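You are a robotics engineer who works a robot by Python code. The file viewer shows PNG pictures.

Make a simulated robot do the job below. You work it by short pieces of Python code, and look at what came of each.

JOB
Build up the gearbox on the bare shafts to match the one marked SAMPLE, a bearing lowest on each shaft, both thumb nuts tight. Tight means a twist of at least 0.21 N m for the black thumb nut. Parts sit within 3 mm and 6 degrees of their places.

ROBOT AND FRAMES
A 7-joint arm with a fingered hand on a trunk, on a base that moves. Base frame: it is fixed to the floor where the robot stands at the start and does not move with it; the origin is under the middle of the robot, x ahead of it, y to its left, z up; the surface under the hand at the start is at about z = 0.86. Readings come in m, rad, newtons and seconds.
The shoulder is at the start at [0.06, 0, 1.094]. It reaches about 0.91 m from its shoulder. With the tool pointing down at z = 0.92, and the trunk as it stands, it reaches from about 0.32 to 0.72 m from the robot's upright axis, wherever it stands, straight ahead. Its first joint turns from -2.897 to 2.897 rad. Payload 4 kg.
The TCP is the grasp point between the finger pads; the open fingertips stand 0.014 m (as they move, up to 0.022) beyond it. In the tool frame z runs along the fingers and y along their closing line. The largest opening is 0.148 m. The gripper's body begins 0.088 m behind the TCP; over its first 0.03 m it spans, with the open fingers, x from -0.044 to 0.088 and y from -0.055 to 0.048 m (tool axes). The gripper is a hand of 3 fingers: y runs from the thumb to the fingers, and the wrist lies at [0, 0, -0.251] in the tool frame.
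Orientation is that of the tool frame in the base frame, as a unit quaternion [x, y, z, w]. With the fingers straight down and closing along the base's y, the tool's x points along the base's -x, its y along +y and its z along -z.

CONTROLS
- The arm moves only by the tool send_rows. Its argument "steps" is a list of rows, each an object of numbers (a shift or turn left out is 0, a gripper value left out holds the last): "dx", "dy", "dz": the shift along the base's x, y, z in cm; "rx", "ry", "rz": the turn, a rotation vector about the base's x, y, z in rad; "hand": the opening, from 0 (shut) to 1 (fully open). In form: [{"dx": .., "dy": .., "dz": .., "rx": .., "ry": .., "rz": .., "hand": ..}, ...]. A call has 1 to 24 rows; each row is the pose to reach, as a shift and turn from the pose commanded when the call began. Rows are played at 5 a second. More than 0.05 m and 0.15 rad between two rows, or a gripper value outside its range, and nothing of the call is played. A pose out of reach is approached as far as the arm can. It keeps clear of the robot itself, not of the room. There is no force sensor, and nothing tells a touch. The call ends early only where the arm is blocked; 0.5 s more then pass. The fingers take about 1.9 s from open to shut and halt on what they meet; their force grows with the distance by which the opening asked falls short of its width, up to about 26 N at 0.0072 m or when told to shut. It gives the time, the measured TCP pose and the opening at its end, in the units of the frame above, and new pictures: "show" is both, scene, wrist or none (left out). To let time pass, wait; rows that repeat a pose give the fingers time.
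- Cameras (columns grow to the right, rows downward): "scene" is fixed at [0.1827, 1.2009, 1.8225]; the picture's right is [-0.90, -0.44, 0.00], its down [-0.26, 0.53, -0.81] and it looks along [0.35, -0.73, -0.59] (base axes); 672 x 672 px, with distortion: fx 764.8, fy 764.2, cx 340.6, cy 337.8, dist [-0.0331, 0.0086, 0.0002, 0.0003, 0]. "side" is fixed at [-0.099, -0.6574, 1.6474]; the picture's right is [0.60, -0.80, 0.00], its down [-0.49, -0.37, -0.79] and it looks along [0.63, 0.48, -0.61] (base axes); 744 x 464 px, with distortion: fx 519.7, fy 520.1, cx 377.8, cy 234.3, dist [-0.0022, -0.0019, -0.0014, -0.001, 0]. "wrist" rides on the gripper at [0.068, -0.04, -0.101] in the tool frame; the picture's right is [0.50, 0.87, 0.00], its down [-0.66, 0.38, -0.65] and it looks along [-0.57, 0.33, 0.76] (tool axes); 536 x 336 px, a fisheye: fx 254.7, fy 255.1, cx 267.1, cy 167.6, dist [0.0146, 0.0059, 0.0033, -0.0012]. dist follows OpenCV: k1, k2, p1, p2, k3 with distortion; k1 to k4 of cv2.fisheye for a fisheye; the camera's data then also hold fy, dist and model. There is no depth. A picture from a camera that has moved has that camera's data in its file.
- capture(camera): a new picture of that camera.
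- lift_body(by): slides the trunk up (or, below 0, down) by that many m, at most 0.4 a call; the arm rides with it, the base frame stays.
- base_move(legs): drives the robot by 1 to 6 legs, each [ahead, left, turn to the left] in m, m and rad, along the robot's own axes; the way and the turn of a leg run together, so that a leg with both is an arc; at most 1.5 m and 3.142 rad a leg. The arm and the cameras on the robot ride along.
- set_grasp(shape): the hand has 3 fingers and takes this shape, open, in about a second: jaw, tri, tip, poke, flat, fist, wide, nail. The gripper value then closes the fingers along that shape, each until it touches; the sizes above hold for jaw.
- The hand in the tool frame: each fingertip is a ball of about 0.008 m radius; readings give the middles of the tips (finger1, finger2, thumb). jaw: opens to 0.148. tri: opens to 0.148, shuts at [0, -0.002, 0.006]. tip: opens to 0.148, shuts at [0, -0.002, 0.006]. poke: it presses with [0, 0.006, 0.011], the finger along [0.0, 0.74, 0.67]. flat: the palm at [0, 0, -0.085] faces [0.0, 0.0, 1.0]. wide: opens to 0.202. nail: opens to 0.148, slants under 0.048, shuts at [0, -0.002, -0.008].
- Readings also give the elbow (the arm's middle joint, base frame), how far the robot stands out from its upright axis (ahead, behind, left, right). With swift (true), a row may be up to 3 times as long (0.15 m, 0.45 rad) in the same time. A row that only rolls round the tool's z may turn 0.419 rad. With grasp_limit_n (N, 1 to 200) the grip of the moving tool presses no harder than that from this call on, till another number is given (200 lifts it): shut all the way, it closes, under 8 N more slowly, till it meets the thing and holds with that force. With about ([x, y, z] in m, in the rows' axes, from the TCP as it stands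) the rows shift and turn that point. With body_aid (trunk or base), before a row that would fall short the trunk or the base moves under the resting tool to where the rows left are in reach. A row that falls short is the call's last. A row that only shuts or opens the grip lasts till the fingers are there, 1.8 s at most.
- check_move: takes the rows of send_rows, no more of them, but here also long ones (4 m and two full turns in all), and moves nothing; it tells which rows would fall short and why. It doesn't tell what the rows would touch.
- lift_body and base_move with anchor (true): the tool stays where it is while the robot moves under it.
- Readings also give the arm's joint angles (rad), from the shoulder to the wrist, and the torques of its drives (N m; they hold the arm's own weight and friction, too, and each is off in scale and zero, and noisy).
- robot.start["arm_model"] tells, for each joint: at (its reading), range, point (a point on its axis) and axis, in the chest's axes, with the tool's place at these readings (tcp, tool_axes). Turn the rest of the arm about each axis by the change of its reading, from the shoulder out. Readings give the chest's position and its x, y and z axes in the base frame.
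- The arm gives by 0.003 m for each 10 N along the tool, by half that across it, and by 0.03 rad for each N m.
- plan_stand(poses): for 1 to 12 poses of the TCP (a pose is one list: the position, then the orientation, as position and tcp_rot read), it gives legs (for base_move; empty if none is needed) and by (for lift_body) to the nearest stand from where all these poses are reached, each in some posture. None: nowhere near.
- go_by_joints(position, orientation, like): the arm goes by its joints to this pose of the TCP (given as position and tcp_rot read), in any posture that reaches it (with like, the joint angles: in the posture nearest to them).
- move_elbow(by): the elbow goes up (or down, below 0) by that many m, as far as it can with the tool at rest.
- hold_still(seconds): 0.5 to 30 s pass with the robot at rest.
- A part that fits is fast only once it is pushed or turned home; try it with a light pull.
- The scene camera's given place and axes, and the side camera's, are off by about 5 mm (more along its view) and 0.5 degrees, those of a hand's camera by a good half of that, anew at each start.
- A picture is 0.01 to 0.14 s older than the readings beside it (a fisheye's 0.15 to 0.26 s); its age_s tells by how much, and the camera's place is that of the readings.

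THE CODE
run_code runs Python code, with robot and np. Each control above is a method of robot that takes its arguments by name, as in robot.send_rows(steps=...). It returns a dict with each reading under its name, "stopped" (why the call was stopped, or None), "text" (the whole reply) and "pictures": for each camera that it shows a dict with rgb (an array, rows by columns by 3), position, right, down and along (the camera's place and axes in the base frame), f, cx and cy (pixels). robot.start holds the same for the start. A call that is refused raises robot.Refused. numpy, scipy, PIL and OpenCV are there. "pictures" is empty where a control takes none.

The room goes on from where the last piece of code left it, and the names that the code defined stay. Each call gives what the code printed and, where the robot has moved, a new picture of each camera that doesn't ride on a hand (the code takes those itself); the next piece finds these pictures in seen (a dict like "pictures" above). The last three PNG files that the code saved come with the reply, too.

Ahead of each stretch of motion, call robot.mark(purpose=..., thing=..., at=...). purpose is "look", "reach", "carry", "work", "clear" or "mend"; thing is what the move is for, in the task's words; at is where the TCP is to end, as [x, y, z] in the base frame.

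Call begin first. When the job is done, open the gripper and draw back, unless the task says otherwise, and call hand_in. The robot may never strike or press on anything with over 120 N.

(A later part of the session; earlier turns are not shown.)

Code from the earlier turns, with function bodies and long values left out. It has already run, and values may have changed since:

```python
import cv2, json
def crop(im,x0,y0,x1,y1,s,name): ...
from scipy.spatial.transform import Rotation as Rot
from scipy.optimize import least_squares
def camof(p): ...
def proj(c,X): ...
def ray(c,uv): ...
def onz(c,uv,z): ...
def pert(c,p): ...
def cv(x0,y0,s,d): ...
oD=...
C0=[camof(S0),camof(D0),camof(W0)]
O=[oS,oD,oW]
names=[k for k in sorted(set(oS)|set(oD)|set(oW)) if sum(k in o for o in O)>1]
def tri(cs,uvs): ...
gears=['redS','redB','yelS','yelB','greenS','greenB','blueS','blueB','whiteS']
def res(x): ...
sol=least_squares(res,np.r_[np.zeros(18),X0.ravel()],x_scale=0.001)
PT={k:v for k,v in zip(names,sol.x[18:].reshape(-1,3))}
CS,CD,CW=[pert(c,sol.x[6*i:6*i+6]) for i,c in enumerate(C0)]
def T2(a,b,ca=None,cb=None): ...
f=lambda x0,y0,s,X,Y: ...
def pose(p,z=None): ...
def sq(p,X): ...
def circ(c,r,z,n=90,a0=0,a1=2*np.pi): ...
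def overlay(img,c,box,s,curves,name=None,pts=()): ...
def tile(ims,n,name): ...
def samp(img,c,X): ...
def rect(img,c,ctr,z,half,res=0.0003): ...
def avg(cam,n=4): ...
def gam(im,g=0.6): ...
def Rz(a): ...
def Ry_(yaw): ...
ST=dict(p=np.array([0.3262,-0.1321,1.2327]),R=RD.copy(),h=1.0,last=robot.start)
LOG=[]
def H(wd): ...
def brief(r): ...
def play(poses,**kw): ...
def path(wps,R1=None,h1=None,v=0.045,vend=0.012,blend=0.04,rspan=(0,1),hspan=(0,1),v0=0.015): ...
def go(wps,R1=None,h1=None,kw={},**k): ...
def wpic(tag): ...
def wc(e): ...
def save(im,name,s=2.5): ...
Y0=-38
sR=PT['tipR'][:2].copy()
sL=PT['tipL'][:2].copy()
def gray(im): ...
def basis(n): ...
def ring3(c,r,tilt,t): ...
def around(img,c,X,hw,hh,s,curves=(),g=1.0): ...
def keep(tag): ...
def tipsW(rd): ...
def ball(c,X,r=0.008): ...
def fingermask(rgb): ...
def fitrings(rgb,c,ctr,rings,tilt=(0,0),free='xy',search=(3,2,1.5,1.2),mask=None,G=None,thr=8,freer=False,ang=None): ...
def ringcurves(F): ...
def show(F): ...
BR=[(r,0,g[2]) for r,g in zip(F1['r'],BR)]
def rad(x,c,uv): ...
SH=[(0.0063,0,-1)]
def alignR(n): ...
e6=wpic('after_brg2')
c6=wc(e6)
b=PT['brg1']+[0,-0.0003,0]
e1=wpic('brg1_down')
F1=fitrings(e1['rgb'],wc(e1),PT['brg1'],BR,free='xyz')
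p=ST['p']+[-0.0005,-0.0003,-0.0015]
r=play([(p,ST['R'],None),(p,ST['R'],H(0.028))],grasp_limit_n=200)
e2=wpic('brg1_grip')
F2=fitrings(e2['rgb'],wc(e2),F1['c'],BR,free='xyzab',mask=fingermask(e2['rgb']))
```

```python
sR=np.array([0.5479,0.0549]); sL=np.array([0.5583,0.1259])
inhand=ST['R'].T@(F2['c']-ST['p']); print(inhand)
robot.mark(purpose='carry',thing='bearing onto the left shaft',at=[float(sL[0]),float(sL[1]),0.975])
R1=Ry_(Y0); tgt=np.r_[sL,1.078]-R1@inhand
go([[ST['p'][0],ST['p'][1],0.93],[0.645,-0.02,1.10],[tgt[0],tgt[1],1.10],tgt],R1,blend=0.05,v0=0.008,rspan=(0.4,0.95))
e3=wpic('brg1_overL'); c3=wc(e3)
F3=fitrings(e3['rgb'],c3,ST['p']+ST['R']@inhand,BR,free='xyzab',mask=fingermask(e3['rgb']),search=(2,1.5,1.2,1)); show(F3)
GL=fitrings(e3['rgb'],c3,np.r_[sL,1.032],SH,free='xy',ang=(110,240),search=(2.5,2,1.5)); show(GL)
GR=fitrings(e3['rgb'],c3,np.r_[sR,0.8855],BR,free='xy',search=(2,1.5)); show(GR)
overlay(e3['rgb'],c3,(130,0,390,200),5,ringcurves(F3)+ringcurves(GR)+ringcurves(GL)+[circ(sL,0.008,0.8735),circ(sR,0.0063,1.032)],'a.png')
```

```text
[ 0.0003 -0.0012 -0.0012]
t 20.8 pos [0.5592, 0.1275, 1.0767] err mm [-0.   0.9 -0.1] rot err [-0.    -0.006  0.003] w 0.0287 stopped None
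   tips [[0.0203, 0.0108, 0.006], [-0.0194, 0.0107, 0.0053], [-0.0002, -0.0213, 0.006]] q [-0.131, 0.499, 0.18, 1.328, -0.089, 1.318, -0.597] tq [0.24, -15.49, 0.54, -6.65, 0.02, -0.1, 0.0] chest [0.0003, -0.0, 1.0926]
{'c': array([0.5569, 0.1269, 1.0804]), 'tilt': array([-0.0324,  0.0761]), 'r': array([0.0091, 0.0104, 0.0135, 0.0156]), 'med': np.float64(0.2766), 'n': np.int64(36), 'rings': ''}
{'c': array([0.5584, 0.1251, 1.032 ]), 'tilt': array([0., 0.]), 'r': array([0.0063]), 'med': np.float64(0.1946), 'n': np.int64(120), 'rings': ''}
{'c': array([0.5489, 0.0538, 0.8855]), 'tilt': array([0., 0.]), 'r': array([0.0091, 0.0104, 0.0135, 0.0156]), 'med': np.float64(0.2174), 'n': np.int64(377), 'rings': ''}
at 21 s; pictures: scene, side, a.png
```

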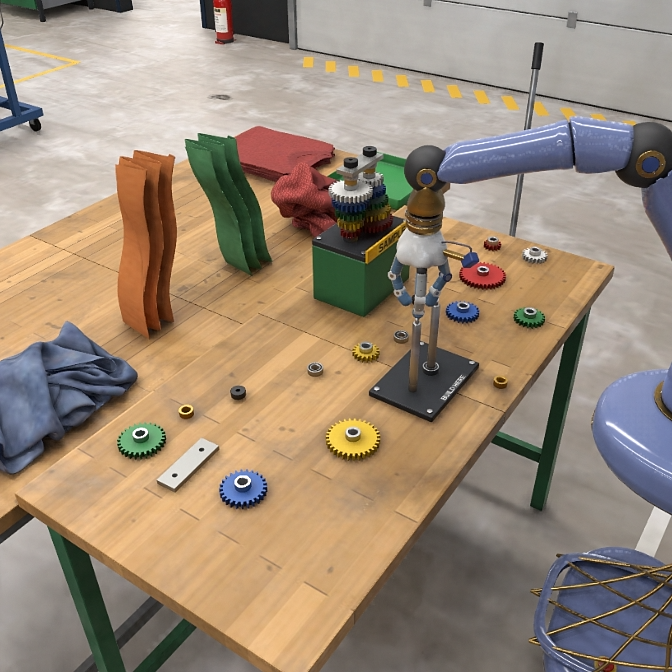

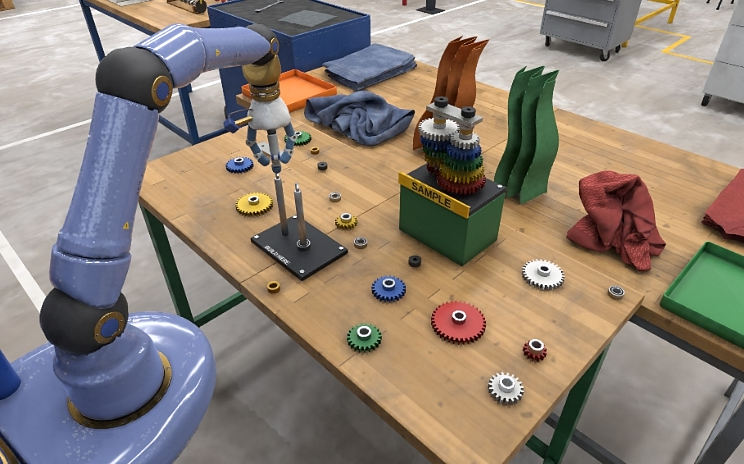

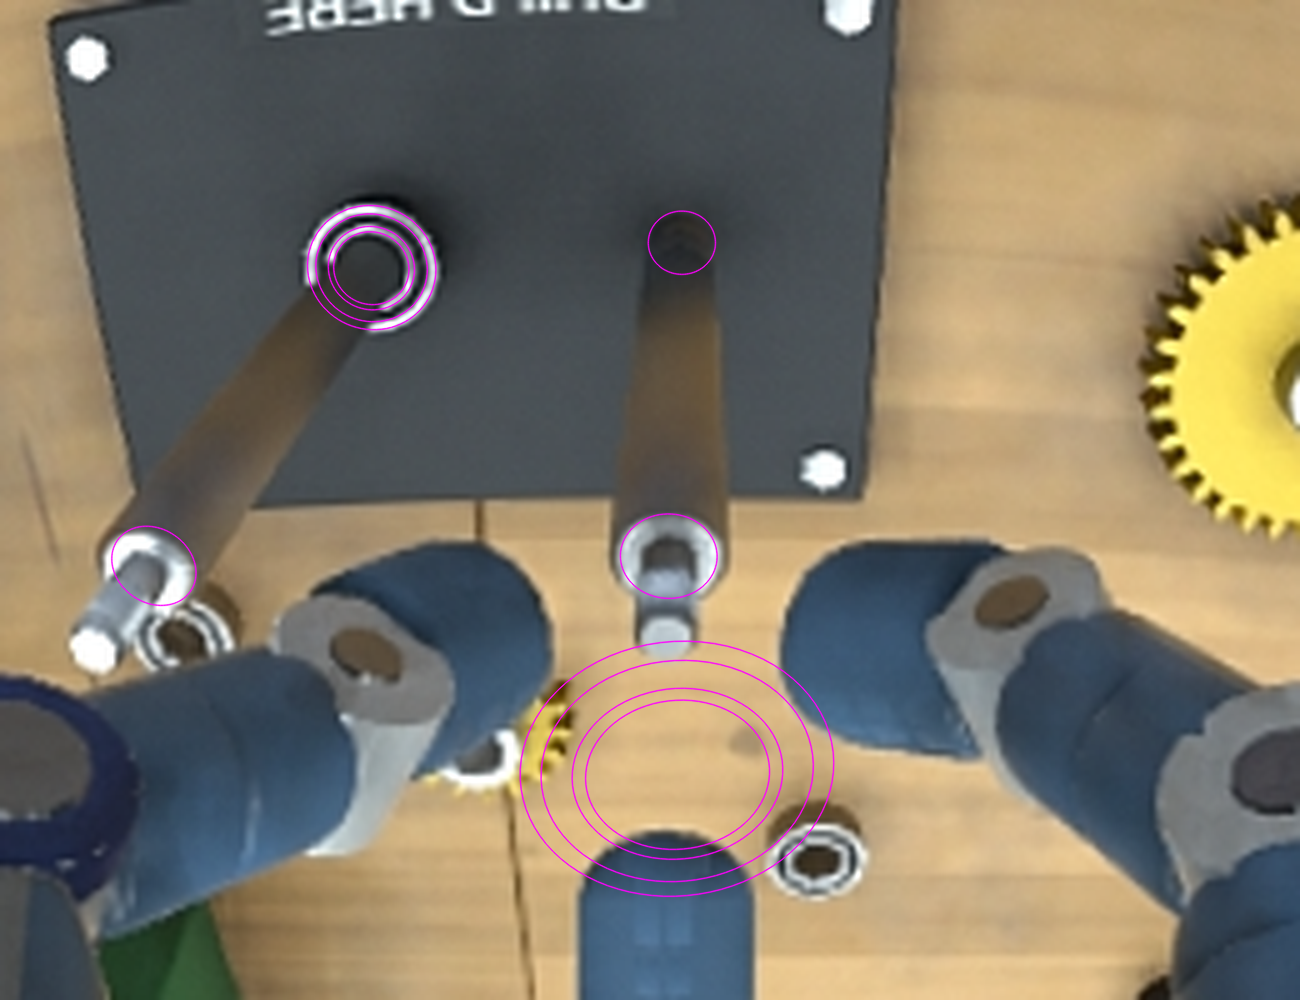

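```python
keep('lost')
a_=onz(CS,(401,334.5),0.8736)[0]
FS=fitrings(seen['scene']['rgb'],CS,a_,[(0.0158,0,-1),(0.0135,0,1)],search=(2,1.5)); show(FS)
FD=fitrings(seen['side']['rgb'],CD,a_,[(0.0158,0,-1),(0.0135,0,1)],search=(2,1.5)); show(FD)
FW=fitrings(e3['rgb'],c3,onz(c3,f(130,0,5,183,641),0.8736)[0],BR,search=(2,1.5)); show(FW)
tile([around(seen['scene']['rgb'],CS,a_,20,20,12,ringcurves(FS)),around(seen['side']['rgb'],CD,a_,20,20,12,ringcurves(FD)),around(e3['rgb'],c3,a_,20,20,12,ringcurves(FW))],3,'a.png')
```

```text
{'c': array([ 0.6477, -0.0356,  0.8736]), 'tilt': array([0., 0.]), 'r': array([0.0158, 0.0135]), 'med': np.float64(0.2218), 'n': np.int64(183), 'rings': ''}
{'c': array([ 0.6474, -0.0366,  0.8736]), 'tilt': array([0., 0.]), 'r': array([0.0158, 0.0135]), 'med': np.float64(0.2393), 'n': np.int64(182), 'rings': ''}
{'c': array([ 0.6482, -0.0365,  0.8736]), 'tilt': array([0., 0.]), 'r': array([0.0091, 0.0104, 0.0135, 0.0156]), 'med': np.float64(0.3641), 'n': np.int64(377), 'rings': ''}
at 21 s; pictures: a.png
```

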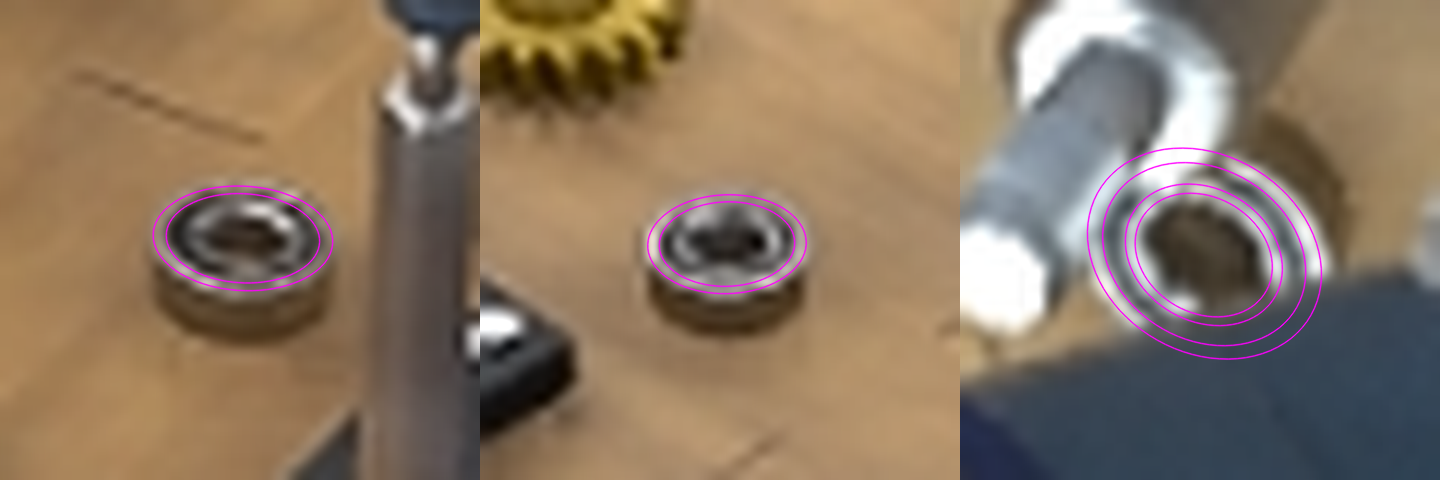

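```python
b=np.array([0.6474,-0.0364,0.8736])
robot.mark(purpose='mend',thing='bearing that slipped from the grip',at=[float(b[0]),float(b[1]),0.875])
go([[0.60,0.06,1.095],[b[0],b[1],1.06],[b[0],b[1],0.8752]],Ry_(-30),H(0.044),blend=0.06,rspan=(0,0.5),vend=0.008)
e1=wpic('brg1_down')
F1=fitrings(e1['rgb'],wc(e1),b,BR,free='xyz'); show(F1)
r=play([(ST['p'],ST['R'],0.0)],grasp_limit_n=6); brief(r)
e2=wpic('brg1_grip')
F2=fitrings(e2['rgb'],wc(e2),F1['c'],BR,free='xyzab',mask=fingermask(e2['rgb'])); show(F2)
tile([overlay(e['rgb'],wc(e),(190,70,340,220),6,ringcurves(F)) for e,F in ((e1,F1),(e2,F2))],2,'a.png')
```

```text
t 23.5 pos [0.6463, -0.0364, 0.875] err mm [-1.1  0.  -0.2] rot err [-0.001  0.002 -0.   ] w 0.0443 stopped None
   tips [[0.0266, 0.015, 0.006], [-0.0263, 0.0153, 0.006], [-0.0003, -0.0295, 0.0063]] q [0.136, 0.942, 0.14, 1.18, -0.133, 1.028, -1.033] tq [-0.52, -19.07, 0.47, -5.84, -0.05, 0.03, 0.08] chest [0.0003, -0.0, 1.0926]
{'c': array([ 0.6468, -0.0349,  0.8723]), 'tilt': array([0., 0.]), 'r': array([0.0091, 0.0104, 0.0135, 0.0156]), 'med': np.float64(0.186), 'n': np.int64(468), 'rings': ''}
t 24.2 pos [0.6464, -0.0363, 0.8753] err mm [-1.   0.1  0.1] rot err [-0.001  0.002 -0.   ] w 0.0295 stopped None
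   tips [[0.02, 0.0124, 0.0061], [-0.0199, 0.0126, 0.0059], [0.0002, -0.0219, 0.0062]] q [0.136, 0.942, 0.14, 1.182, -0.133, 1.028, -1.033] tq [-0.45, -19.11, 0.73, -6.63, -0.04, 0.02, 0.04] chest [0.0003, -0.0001, 1.0925]
{'c': array([ 0.6475, -0.0355,  0.8747]), 'tilt': array([-0.0056, -0.0027]), 'r': array([0.0091, 0.0104, 0.0135, 0.0156]), 'med': np.float64(0.1093), 'n': np.int64(447), 'rings': ''}
at 24 s; pictures: scene, side, a.png
```

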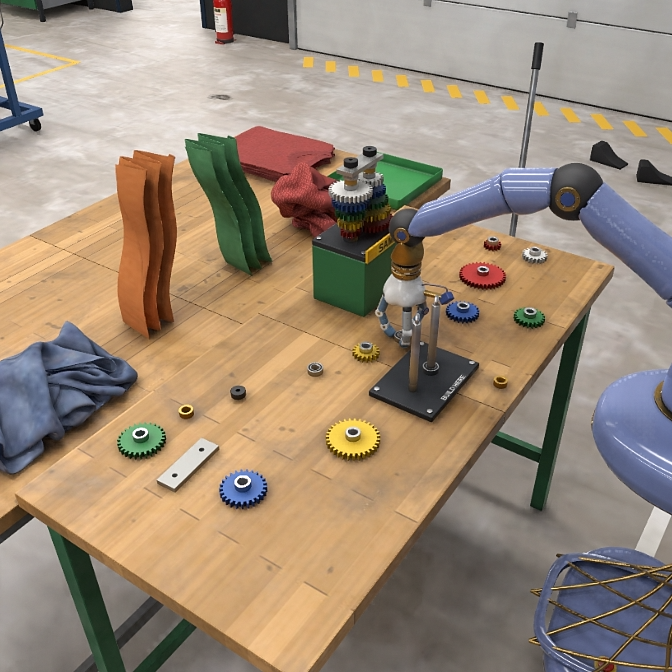

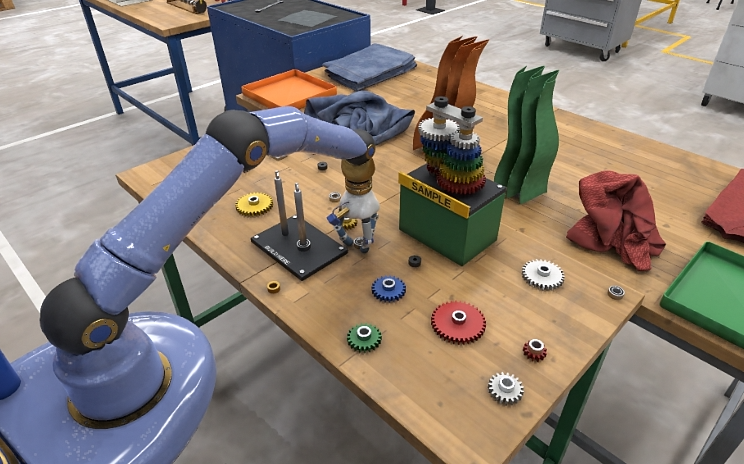

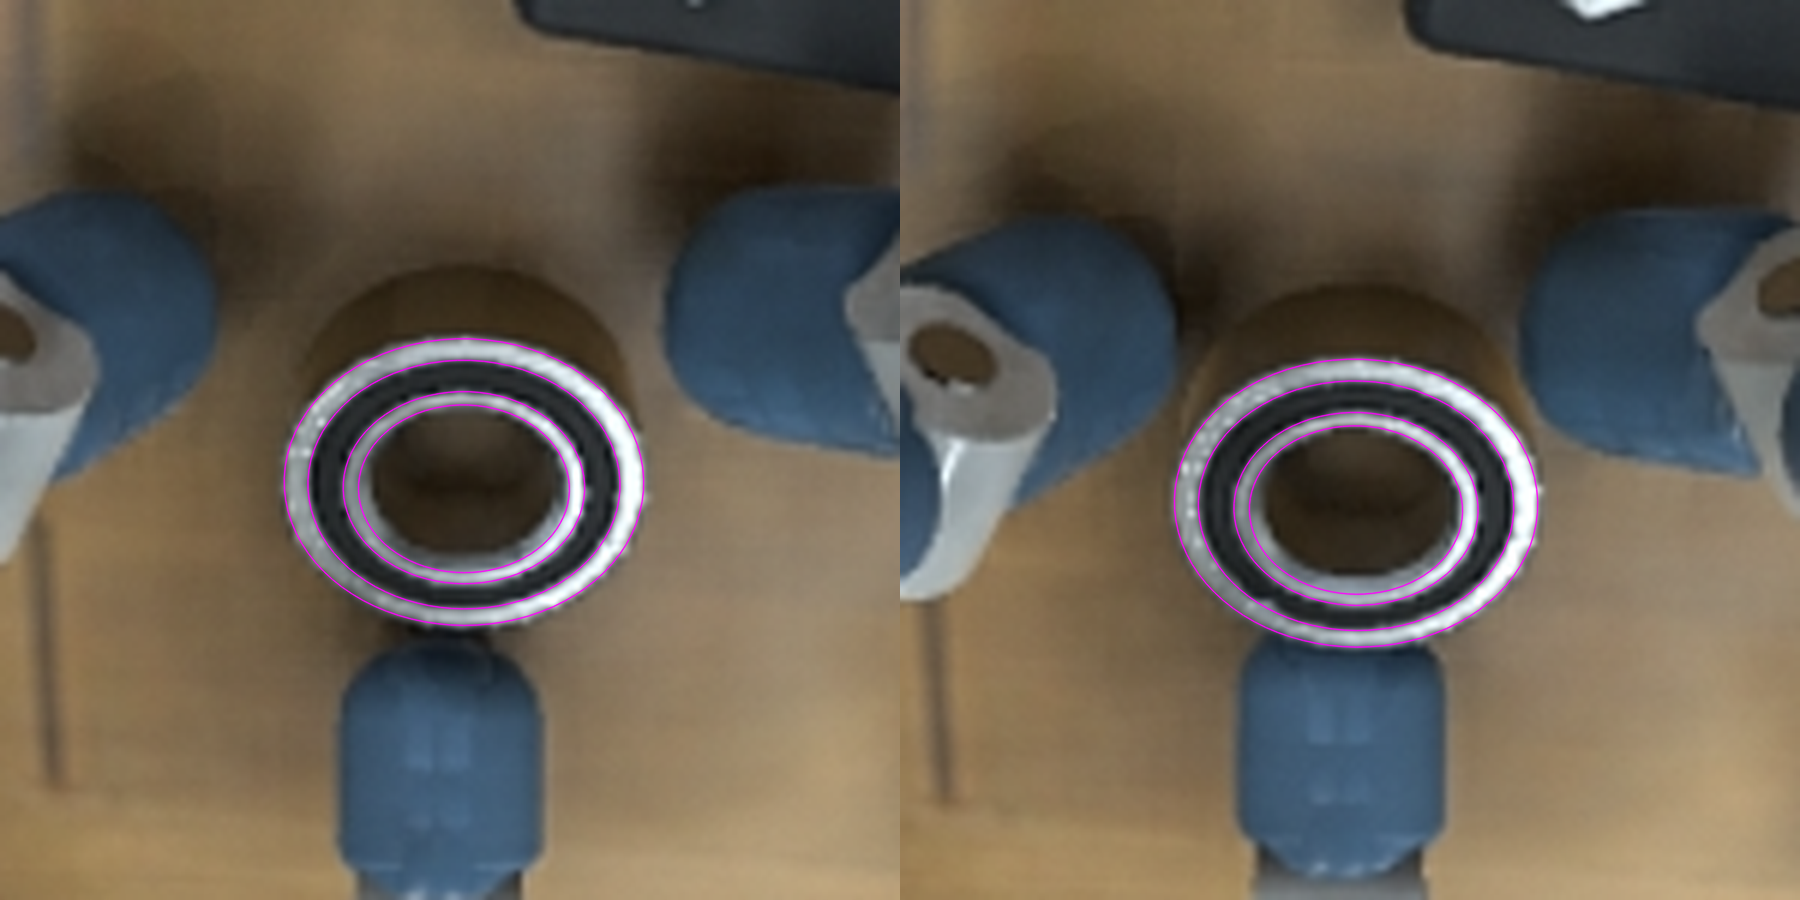

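```python
keep('brg1_grip')
robot.mark(purpose='carry',thing='bearing onto the left shaft',at=[float(sL[0]),float(sL[1]),0.975])
p0=ST['p'].copy()
r=play([(p0+[0,0,z],ST['R'],None) for z in (0.0,0.004,0.011,0.019,0.026,0.03)]); brief(r)
e2=wpic('brg1_lift')
F2=fitrings(e2['rgb'],wc(e2),F2['c']+[0,0,0.03],BR,free='xyzab',mask=fingermask(e2['rgb']),search=(4,3,2,1.2)); show(F2)
overlay(e2['rgb'],wc(e2),(190,70,340,220),6,ringcurves(F2),'a.png')
```

```text
t 25.7 pos [0.647, -0.035, 0.905] err mm [-0.4  1.4 -0.2] rot err [-0.002  0.001 -0.   ] w 0.0284 stopped None
   tips [[0.0192, 0.0107, 0.0048], [-0.0183, 0.0108, 0.0044], [0.0001, -0.0197, 0.0066]] q [0.138, 0.899, 0.145, 1.162, -0.129, 1.087, -1.035] tq [-0.12, -18.51, 0.56, -6.98, -0.01, 0.11, 0.06] chest [0.0003, -0.0, 1.0926]
{'c': array([ 0.6468, -0.0351,  0.9064]), 'tilt': array([-0.0121, -0.0096]), 'r': array([0.0091, 0.0104, 0.0135, 0.0156]), 'med': np.float64(0.1861), 'n': np.int64(393), 'rings': ''}
at 26 s; pictures: scene, side, a.png
```

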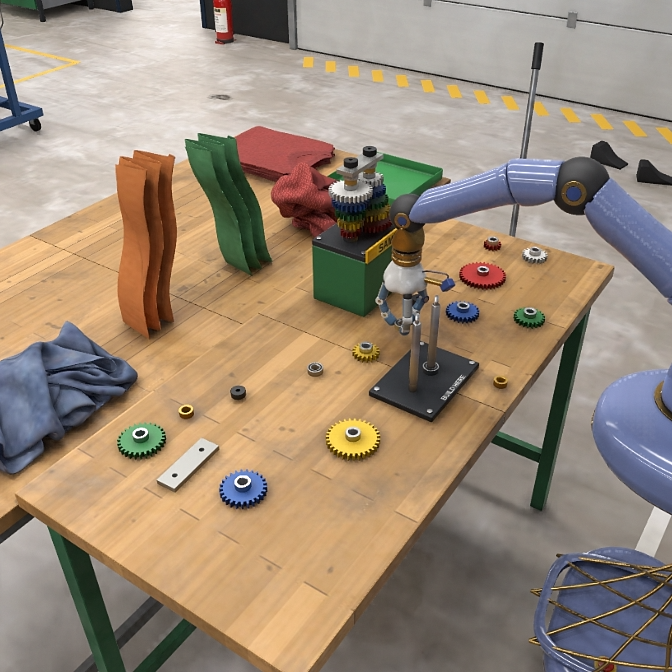

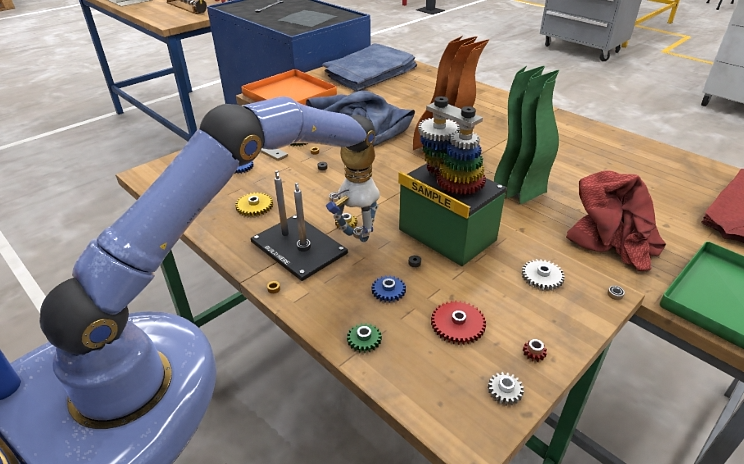

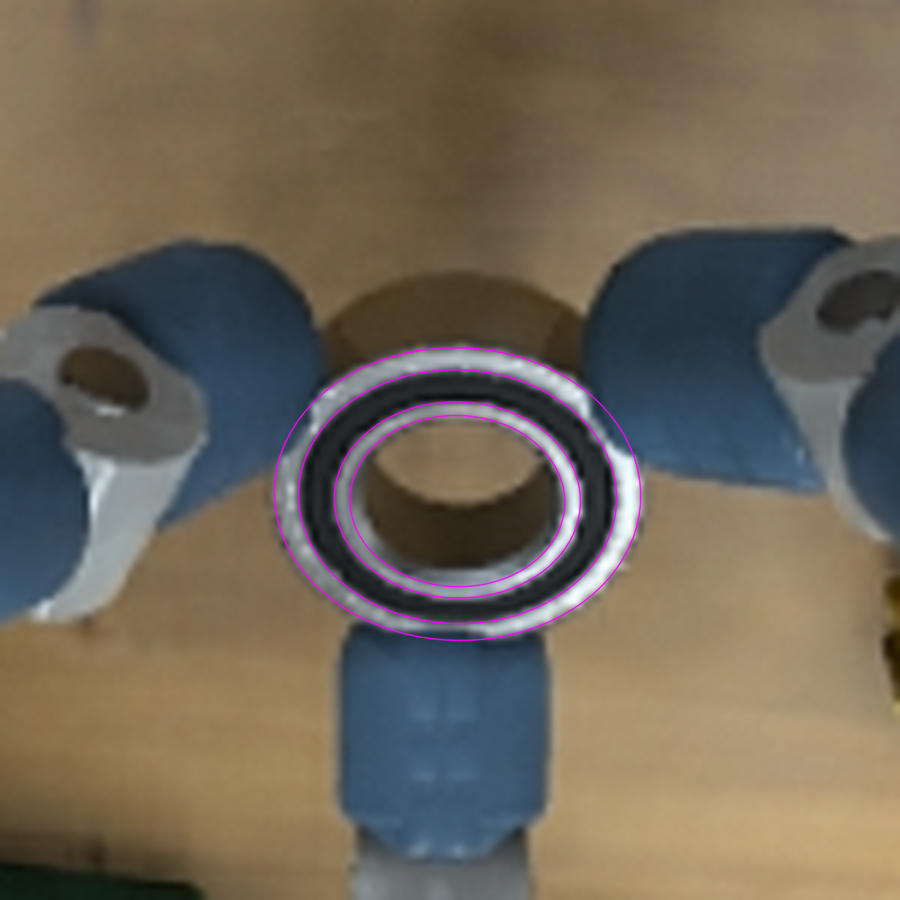

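```python
def go(wps,R1=None,h1=None,kw={},settle=True,quiet=False,**k):
    ps=path(wps,R1,h1,**k)
    if settle: ps.append((ps[-1][0],ps[-1][1],None))
    r=play(ps,**kw)
    if not quiet: brief(r)
    return r
CAMT=np.array([0.0702,-0.039,-0.102])
def intool(e,X):
    """point measured with wc(e) -> tool frame"""
    return e['cR'].T@(X-e['cam']['t'])+CAMT
inhand=intool(e2,F2['c']); print(inhand)
R1=Ry_(Y0); tgt=np.r_[sL,1.08]-R1@inhand
go([[0.64,-0.03,1.10],[tgt[0],tgt[1],1.102],tgt],R1,blend=0.05,v0=0.01,v=0.04,rspan=(0.4,0.95))
e3=wpic('brg1_overL'); c3=wc(e3)
F3=fitrings(e3['rgb'],c3,ST['p']+ST['R']@inhand,BR,free='xyzab',mask=fingermask(e3['rgb']),search=(2,1.5,1.2,1)); show(F3); print(intool(e3,F3['c']))
GL=fitrings(e3['rgb'],c3,np.r_[sL,1.032],SH,free='xy',ang=(110,240),search=(2.5,2,1.5)); show(GL)
GR=fitrings(e3['rgb'],c3,np.r_[sR,1.032],SH,free='xy',search=(2,1.5)); show(GR)
overlay(e3['rgb'],c3,(130,0,390,200),5,ringcurves(F3)+ringcurves(GR)+ringcurves(GL)+[circ(sL,0.008,0.8735)],'a.png')
```

```text
[ 0.0007 -0.     -0.0004]
t 28.5 pos [0.5596, 0.125, 1.081] err mm [ 0.7 -0.5  1.4] rot err [-0.001  0.004  0.001] w 0.0284 stopped None
   tips [[0.0192, 0.0107, 0.0048], [-0.0183, 0.0108, 0.0044], [0.0001, -0.0197, 0.0066]] q [-0.124, 0.501, 0.185, 1.314, -0.091, 1.337, -0.599] tq [0.19, -15.61, 0.62, -6.98, 0.02, -0.05, -0.01] chest [0.0005, -0.0, 1.0926]
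{'c': array([0.5597, 0.1251, 1.0794]), 'tilt': array([-0.013 , -0.0081]), 'r': array([0.0091, 0.0104, 0.0135, 0.0156]), 'med': np.float64(0.1967), 'n': np.int64(391), 'rings': ''}
[ 0.0008  0.0001 -0.0002]
{'c': array([0.5571, 0.1255, 1.032 ]), 'tilt': array([0., 0.]), 'r': array([0.0063]), 'med': np.float64(0.1047), 'n': np.int64(119), 'rings': ''}
{'c': array([0.5477, 0.0559, 1.032 ]), 'tilt': array([0., 0.]), 'r': array([0.0063]), 'med': np.float64(0.1493), 'n': np.int64(101), 'rings': ''}
at 28 s; pictures: scene, side, a.png
```

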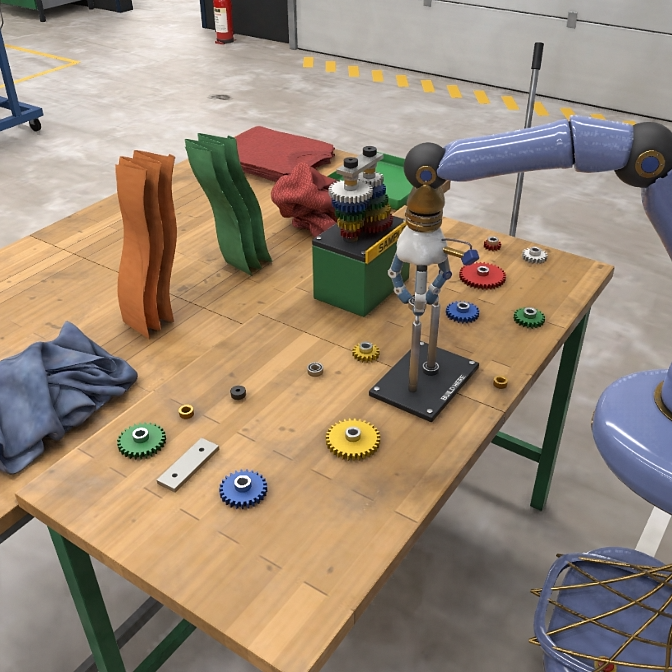

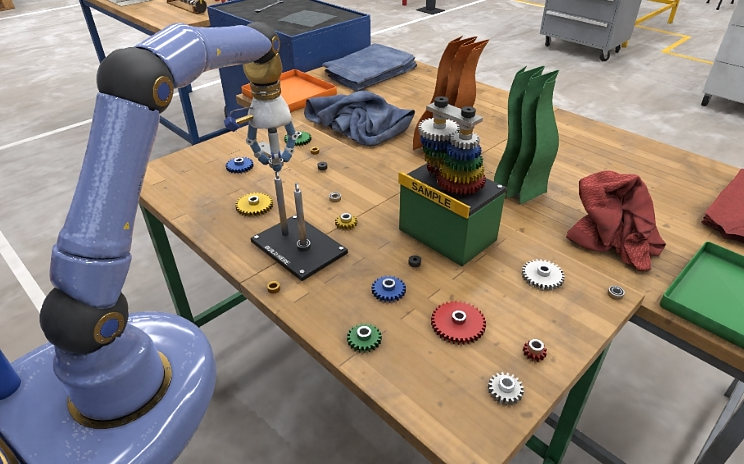

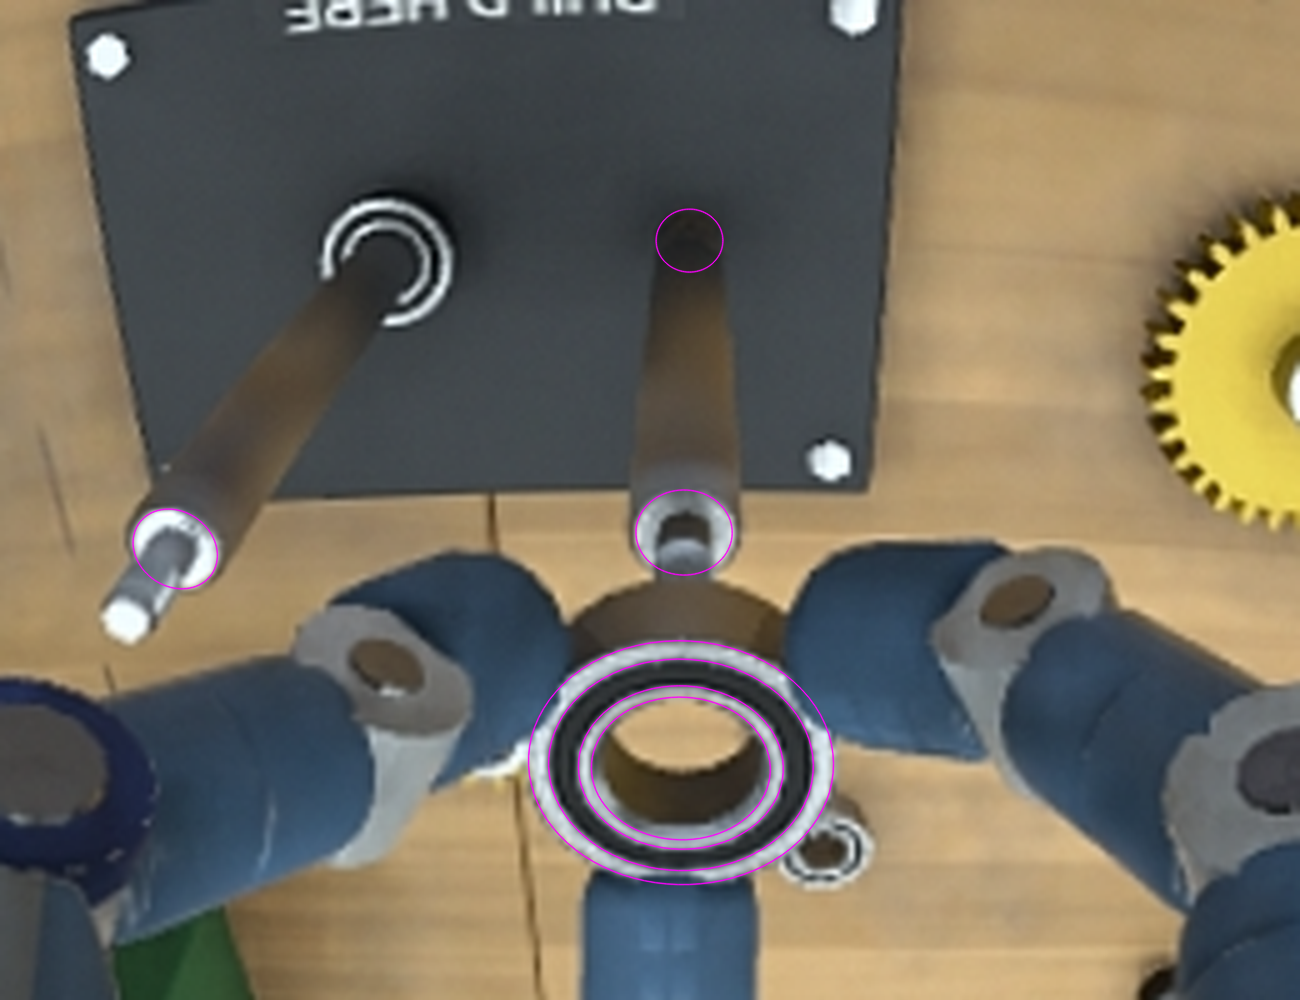

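```python
print([(i,e['tag']) for i,e in enumerate(LOG)])
def blob(e,X,rad):
    c=wc(e); u=proj(c,X)[0]; d=np.linalg.norm(X-c['t']); R=rad/d*255+4
    if not(R<u[0]<536-R and R*0.6<u[1]<336-R): return None
    G=e['rgb'].astype(float).min(2); yy,xx=np.mgrid[:336,:536]
    for _ in range(3):
        m=((xx-u[0])**2+(yy-u[1])**2<R*R); g=G*m; mx=g.max()
        if mx<170: return None
        wgt=np.clip((g-0.62*mx)/(0.2*mx),0,1); u=np.array([(wgt*xx).sum(),(wgt*yy).sum()])/wgt.sum()
    return u
HUB=[(0.0088,0,1),(0.0137,0,-1)]
def ringobs(e,X,rings,**k):
    c=wc(e); u=proj(c,X)[0]
    if not(12<u[0]<524 and 10<u[1]<326): return None
    try: F=fitrings(e['rgb'],c,X,rings,mask=fingermask(e['rgb']) if k.pop('m',True) else None,search=(2.5,2,1.5,1.2),**k)
    except Exception: return None
    if F['n']<45*len(rings) or F['med']>0.45: return None
    return proj(c,F['c'])[0]
FE={**{k:PT[k] for k in ('sFR','sNR','sFL','sNL','yelS','yelB','blueS','blueB','greenS','redB','brg3','bush1')},'shR':np.r_[sR,1.032],'shL':np.r_[sL,1.032],'stR':np.r_[sR,1.0515],'stL':np.r_[sL,1.0515]}
OBS={}
ims=[]
use=[i for i,e in enumerate(LOG) if e['tag'] in('brg2_hover','brg2_overR','brg2_level','brg2_on','after_brg2','brg1_overL')]
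for i in use:
    e=LOG[i]
    for k,X in FE.items():
        if k[:2] in('sF','sN'): u=blob(e,X,0.005)
        elif k[:2]=='st': u=blob(e,X,0.002)
        elif k[:2]=='sh': u=ringobs(e,X,SH,m=False)
        elif k[:3]=='brg': u=ringobs(e,X,BR)
        else: u=ringobs(e,X,HUB,m=False)
        if u is None: continue
        OBS[i,k]=u
        im=overlay(e['rgb'],wc(e),(round(u[0])-15,round(u[1])-15,round(u[0])+15,round(u[1])+15),4,[],pts=[onz(wc(e),u,X[2])[0]])
        cv2.putText(im,f'{i} {k}',(2,12),0,0.45,(255,255,0),1); ims.append(im)
tile(ims,12,'a.png')
```

```text
[(0, 'start'), (1, 'brg2_hover'), (2, 'brg2_down'), (3, 'brg2_grip'), (4, 'brg2_overR'), (5, 'brg2_level'), (6, 'brg2_on'), (7, 'after_brg2'), (8, 'brg1_down'), (9, 'brg1_grip'), (10, 'brg1_overL'), (11, 'brg1_down'), (12, 'brg1_grip'), (13, 'brg1_lift'), (14, 'brg1_overL')]
at 28 s; pictures: a.png
```

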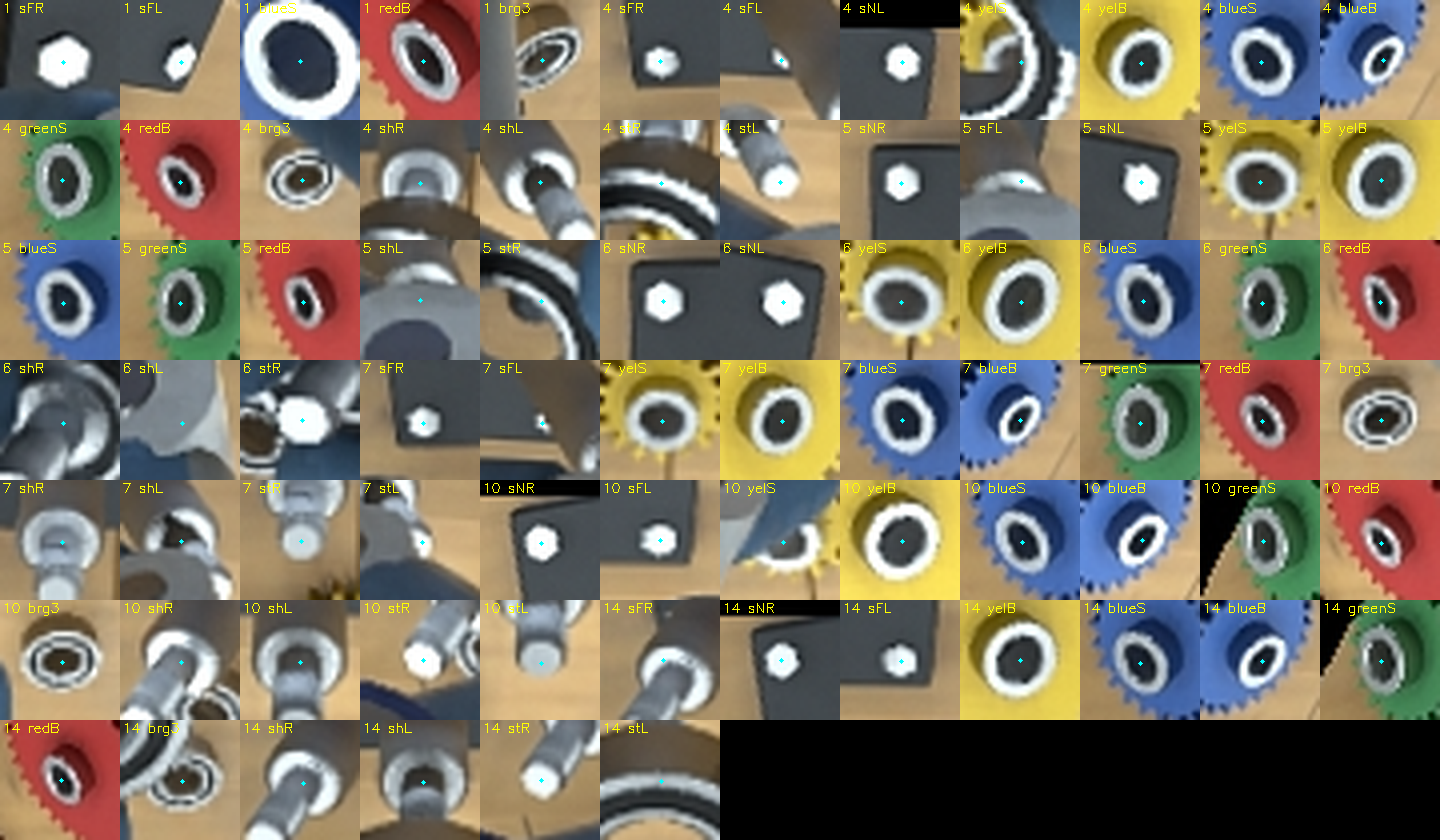

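```python
bad=[(4,'sFL'),(4,'yelS'),(4,'stR'),(5,'sFL'),(5,'shL'),(5,'stR'),(6,'shR'),(6,'shL'),(7,'sFL'),(7,'stL'),(7,'shL'),(10,'yelS'),(14,'sFR'),(14,'stL')]
OB={k:v for k,v in OBS.items() if k not in bad}
ren={'tipR':'stR','tipL':'stL'}
Of=[{ren.get(k,k):v for k,v in o.items()} for o in O]
nm2=sorted(set(ren.get(k,k) for k in names)|set(k for _,k in OB))
Xi=np.array([FE[k] if k in FE else PT[k] for k in nm2])
# nominal camera orientation in tool: mean of given
RCT=Rot.from_matrix(np.array([e['cR'].T@e['cam']['R'] for e in LOG])).mean().as_matrix()
def nomcam(e,ct=None):
    c=dict(e['cam']); c['t']=e['cp']+e['cR']@(CAMT if ct is None else ct); c['R']=e['cR']@RCT; return c
CAMT=np.mean([e['cR'].T@(e['cam']['t']-e['cp']) for e in LOG],0); print(CAMT)
views=[0]+use
def unpack(x):
    cs=[pert(C0[0],x[0:6]),pert(C0[1],x[6:12])]; he=x[12:18]
    ws={i:pert(pert(nomcam(LOG[i]),he),x[18+6*j:24+6*j]) for j,i in enumerate(views)}
    return cs,ws,x[18+6*len(views):].reshape(-1,3)
def res2(x):
    cs,ws,X=unpack(x); r=[]; I={k:i for i,k in enumerate(nm2)}
    for c,o in zip(cs+[ws[0]],Of):
        ks=[k for k in o if k in I]; sg=np.array([0.7 if k[:2]=='st' else 0.3 for k in ks])[:,None]
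        r.append(((proj(c,X[[I[k] for k in ks]])-np.array([o[k] for k in ks]))/sg).ravel())
    for i in use:
        ks=[k for j,k in OB if j==i]; r.append(((proj(ws[i],X[[I[k] for k in ks]])-np.array([OB[i,k] for k in ks]))/0.25).ravel())
    r.append(x[:18]/np.array([.004,.004,.007,.006,.006,.006]*2+[.002,.002,.003,.005,.005,.005]))
    r.append(x[18:18+6*len(views)]/np.array([.0008]*3+[.003]*3)[None].repeat(len(views),0).ravel())
    for grp in (gears,['brg1','brg2','brg3','brg4'],['sFL','sFR','sNL','sNR'],['shL','shR'],['stL','stR']):
        z=X[[I[k] for k in grp],2]; r.append((z-z.mean())/0.0002)
    for a,b_ in (('shL','stL'),('shR','stR')): r.append((X[I[a],:2]-X[I[b_],:2])/0.0001)
    return np.concatenate(r)
so=least_squares(res2,np.r_[sol.x[:18],np.zeros(6*len(views)),Xi.ravel()],x_scale=0.001,loss='soft_l1')
print(so.cost,len(so.fun)); print(so.x[:18+6*len(views)].reshape(-1,6))
cs,ws,X=unpack(so.x); P2=dict(zip(nm2,X))
for k in nm2: print(k,P2[k])
print(np.linalg.norm(P2['shL']-P2['shR']))
for (i,k),u in OB.items():
    d=proj(ws[i],P2[k])[0]-u
    if np.abs(d).max()>0.5: print(i,k,d.round(2))
```

```text
[ 0.0701 -0.0391 -0.1018]
37.70109263682357 371
[[ 0.0002  0.0014  0.0041 -0.0009 -0.0038  0.0004]
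 [-0.0001 -0.0006 -0.0009  0.     -0.0018  0.0012]
 [ 0.0014  0.0009  0.0001 -0.0053 -0.0022 -0.0052]
 [ 0.0001 -0.     -0.0001 -0.0023  0.0019  0.0002]
 [-0.0002  0.     -0.0001  0.      0.0031 -0.0016]
 [ 0.0007  0.0008 -0.0007  0.001  -0.0017 -0.0002]
 [ 0.0002 -0.0002  0.0005  0.0041  0.0008  0.0012]
 [-0.0001  0.0001  0.      0.0009 -0.0025 -0.0006]
 [-0.0006 -0.0005  0.0011 -0.0009 -0.0003 -0.0005]
 [ 0.0003 -0.0011  0.0005 -0.0045 -0.0001  0.0001]
 [-0.0001  0.0022 -0.0021 -0.0004 -0.0018  0.    ]]
blueB [0.7199 0.4789 0.8852]
blueS [ 0.5621 -0.1822  0.8852]
brg1 [ 0.6601 -0.0405  0.8734]
brg2 [ 0.5892 -0.0753  0.8734]
brg3 [0.7607 0.1425 0.8734]
brg4 [ 0.8447 -0.5779  0.8734]
bush1 [0.416  0.0203 0.8724]
bush2 [0.9184 0.361  0.873 ]
greenB [0.9454 0.4604 0.8851]
greenS [ 0.4232 -0.2246  0.8851]
hL [0.8386 0.5078 0.8718]
hR [0.8326 0.4369 0.8725]
nutA [ 0.6671 -0.1789  0.8783]
nutB [0.8582 0.2752 0.8773]
redB [ 0.5696 -0.3504  0.8852]
redS [ 0.5927 -0.5042  0.8851]
sFL [0.6212 0.155  0.8783]
sFR [ 0.5964 -0.0192  0.8784]
sNL [0.5066 0.171  0.8784]
sNR [ 0.482  -0.0028  0.8784]
shL [0.5587 0.1266 1.0326]
shR [0.5487 0.0556 1.0327]
smpL [ 0.8146 -0.1316  1.1987]
smpR [ 0.8042 -0.2025  1.1983]
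stL [0.5587 0.1266 1.0523]
stR [0.5486 0.0556 1.0522]
whiteS [ 0.4816 -0.4982  0.8852]
yelB [0.6069 0.2911 0.8851]
yelS [0.693  0.0467 0.8851]
0.07173389913245426
10 stL [ 0.09 -0.85]
at 28 s; pictures: none, as the robot has not moved
```

```python
CS,CD=cs; HE=so.x[12:18].copy()
for k in nm2: PT[k]=P2[k]
PT['whiteB']=onz(CD,oD['whiteB'],0.8852)[0]
mid=(P2['shL']+P2['shR'])[:2]/2; ub=(P2['shL']-P2['shR'])[:2]; ub/=np.linalg.norm(ub)
sL=mid+0.036*ub; sR=mid-0.036*ub; print(sL,sR,np.degrees(np.arctan2(ub[1],ub[0])))
ZSH=1.0326; ZST=1.0523
def wc(e): return e['loc'] if 'loc' in e else pert(nomcam(e),HE)
for i in views: LOG[i]['loc']=ws[i]
e=wpic('again'); print(np.abs(e['rgb'].astype(float)-e3['rgb']).mean(), e['cam']['t'],e3['cam']['t'])
for ee in (e3,e):
    print([blob(ee,PT[k],0.005) for k in ('sNR','sFL')],blob(ee,PT['stR'],0.002))
```

```text
[0.5587 0.1268] [0.5486 0.0555] 81.9475613416635
6.806338471333807 [0.481  0.137  1.1812] [0.481  0.137  1.1812]
[array([150.9515,  10.6416]), array([295.8147,  91.9476])] [154.8257 123.6323]
[array([150.9563,  10.6637]), array([295.8134,  91.9348])] [154.8568 123.6202]
at 28 s; pictures: none, as the robot has not moved
```

```python
PT['shL']=np.r_[sL,ZSH];PT['shR']=np.r_[sR,ZSH];PT['stL']=np.r_[sL,ZST];PT['stR']=np.r_[sR,ZST]
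ONTABLE=set(['yelS','yelB','blueS','blueB','greenS','greenB','redB','redS','whiteS','brg3'])
def locate(e,extra=(),skip=(),sig=0.0015,verbose=True):
    e.pop('loc',None); c0=wc(e); used={}
    for it in range(2):
        ob={}
        for k in ['sFR','sNR','sFL','sNL','shL','shR','stL','stR']+sorted(ONTABLE)+list(extra):
            if k in skip: continue
            X=PT[k]
            if (X-c0['t'])@c0['R'][:,2]<0.02: continue
            if k[:2] in('sF','sN'): u=blob(e,X,0.005)
            elif k[:2]=='st': u=blob(e,X,0.002)
            elif k[:2]=='sh': u=ringobs(e,X,SH,m=False)
            elif k[:3]=='brg': u=ringobs(e,X,BR)
            else: u=ringobs(e,X,HUB,m=False)
            if u is not None: ob[k]=u
        ks=list(ob); X=np.array([PT[k] for k in ks]); U=np.array([ob[k] for k in ks])
        def rs(x): return np.r_[((proj(pert(c0,x),X)-U)/0.3).ravel(),x/np.array([sig]*3+[0.004]*3)/2]
        s1=least_squares(rs,np.zeros(6),x_scale=0.001,loss='soft_l1'); s1=least_squares(rs,s1.x,x_scale=0.001,loss='cauchy')
        e['loc']=pert(c0,s1.x)
    d=np.linalg.norm(proj(e['loc'],X)-U,axis=1)
    if verbose: print('loc dpos mm',((e['loc']['t']-c0['t'])*1000).round(1),'drot',(c0['R']@s1.x[3:]).round(4),{k:round(float(v),1) for k,v in zip(ks,d)})
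    return e['loc']
def wpic(tag,wait=False):
    if wait: ST['last']=robot.hold_still(seconds=0.5)
    r=robot.capture(camera='wrist'); p=r['pictures']['wrist']
    e=dict(tag=tag,rgb=p['rgb'],cam=camof(p),cp=ST['p'].copy(),cR=ST['R'].copy(),rd=ST['last']); LOG.append(e); return e
def intool(e,X):
    c=wc(e); n=pert(nomcam(e),HE); return e['cR'].T@(n['R']@(c['R'].T@(X-c['t']))+n['t']-e['cp'])
e=wpic('brg1_overL_rest',True); brief(ST['last']); c=locate(e)
F=fitrings(e['rgb'],c,ST['p']+ST['R']@inhand,BR,free='xyzab',mask=fingermask(e['rgb']),search=(3,2,1.5,1.2,1)); show(F); print(intool(e,F['c']),(F['c'][:2]-sL)*1000)
```

```text
t 29.0 pos [0.5595, 0.1252, 1.0809] err mm [ 0.6 -0.3  1.3] rot err [0.001 0.002 0.001] w 0.0284 stopped None
   tips [[0.0192, 0.0107, 0.0048], [-0.0183, 0.0108, 0.0044], [0.0001, -0.0197, 0.0066]] q [-0.124, 0.501, 0.185, 1.316, -0.089, 1.335, -0.6] tq [-0.35, -15.15, 0.49, -7.16, -0.03, 0.01, 0.01] chest [0.0003, -0.0, 1.0925]
loc dpos mm [ 0.6 -0.8 -0. ] drot [ 0.0011  0.001  -0.0002] {'sNR': 0.1, 'sFL': 0.1, 'shL': 0.2, 'shR': 0.2, 'stL': 6.1, 'stR': 0.1, 'blueB': 0.0, 'blueS': 0.0, 'brg3': 0.1, 'greenB': 0.3, 'greenS': 0.0, 'redB': 0.0, 'yelB': 0.1, 'yelS': 0.3}
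{'c': array([0.5598, 0.1262, 1.0796]), 'tilt': array([-0.0088, -0.0062]), 'r': array([0.0091, 0.0104, 0.0135, 0.0156]), 'med': np.float64(0.1984), 'n': np.int64(393), 'rings': ''}
[ 0.0005  0.0014 -0.0001] [ 1.1022 -0.5961]
at 29 s; pictures: scene, side
```

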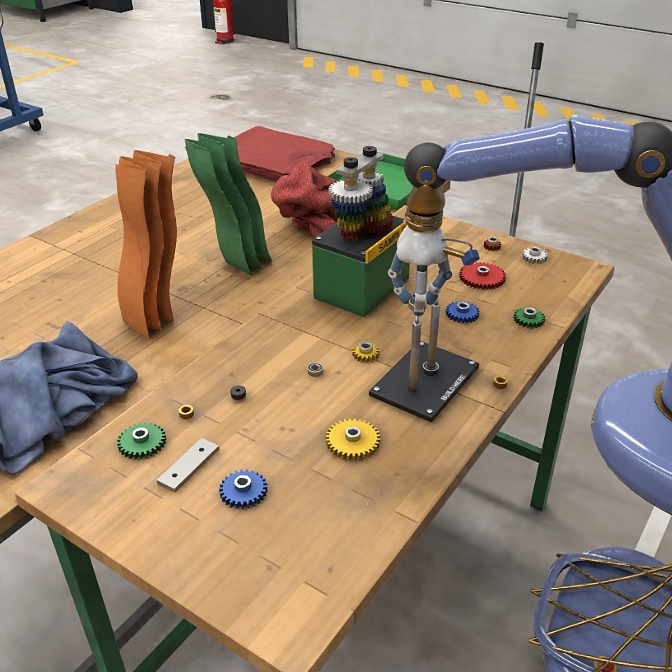

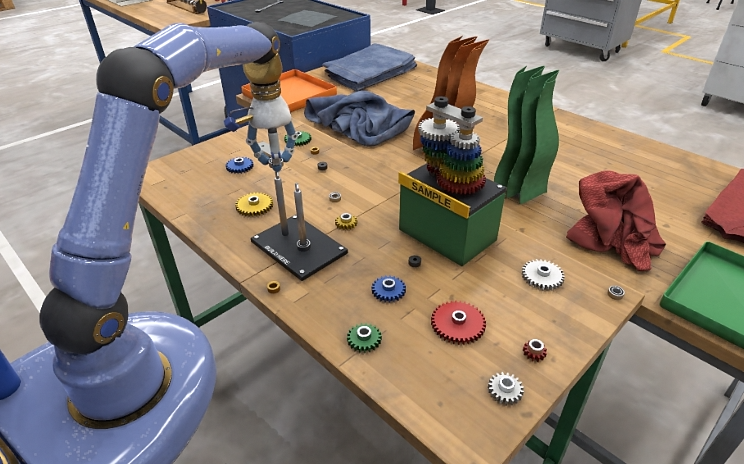

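```python
def lower(dxy,zs):
    p=ST['p'].copy(); p[:2]+=dxy
    r=play([(np.r_[p[:2],z],ST['R'],None) for z in zs]); brief(r); return r
lower(sL-F['c'][:2],[1.072,1.061,1.052,1.046,1.040,1.032,1.020,1.005,0.990,0.980,0.975])
e=wpic('brg1_low'); c=wc(e)
F=fitrings(e['rgb'],c,ST['p']+ST['R']@np.array([0.0005,0.0014,0]),BR,free='xyzab',mask=fingermask(e['rgb']),search=(2,1.5,1.2,1)); show(F); print(intool(e,F['c']))
save(e['rgb'],'a.png')
```

```text
t 31.6 pos [0.5576, 0.1267, 0.9748] err mm [-0.2  0.6 -0.2] rot err [0.001 0.002 0.001] w 0.0283 stopped None
   tips [[0.0189, 0.0121, 0.0053], [-0.0183, 0.0108, 0.0044], [0.0001, -0.0197, 0.0066]] q [-0.127, 0.588, 0.175, 1.51, -0.11, 1.056, -0.581] tq [-0.67, -15.42, 1.16, -6.44, -0.04, -0.21, 0.09] chest [0.0002, -0.0, 1.0925]
{'c': array([0.5585, 0.1273, 0.9748]), 'tilt': array([ 0.002 , -0.0057]), 'r': array([0.0091, 0.0104, 0.0135, 0.0156]), 'med': np.float64(0.1981), 'n': np.int64(319), 'rings': ''}
[0.0002 0.0014 0.0002]
at 32 s; pictures: scene, side, a.png
```

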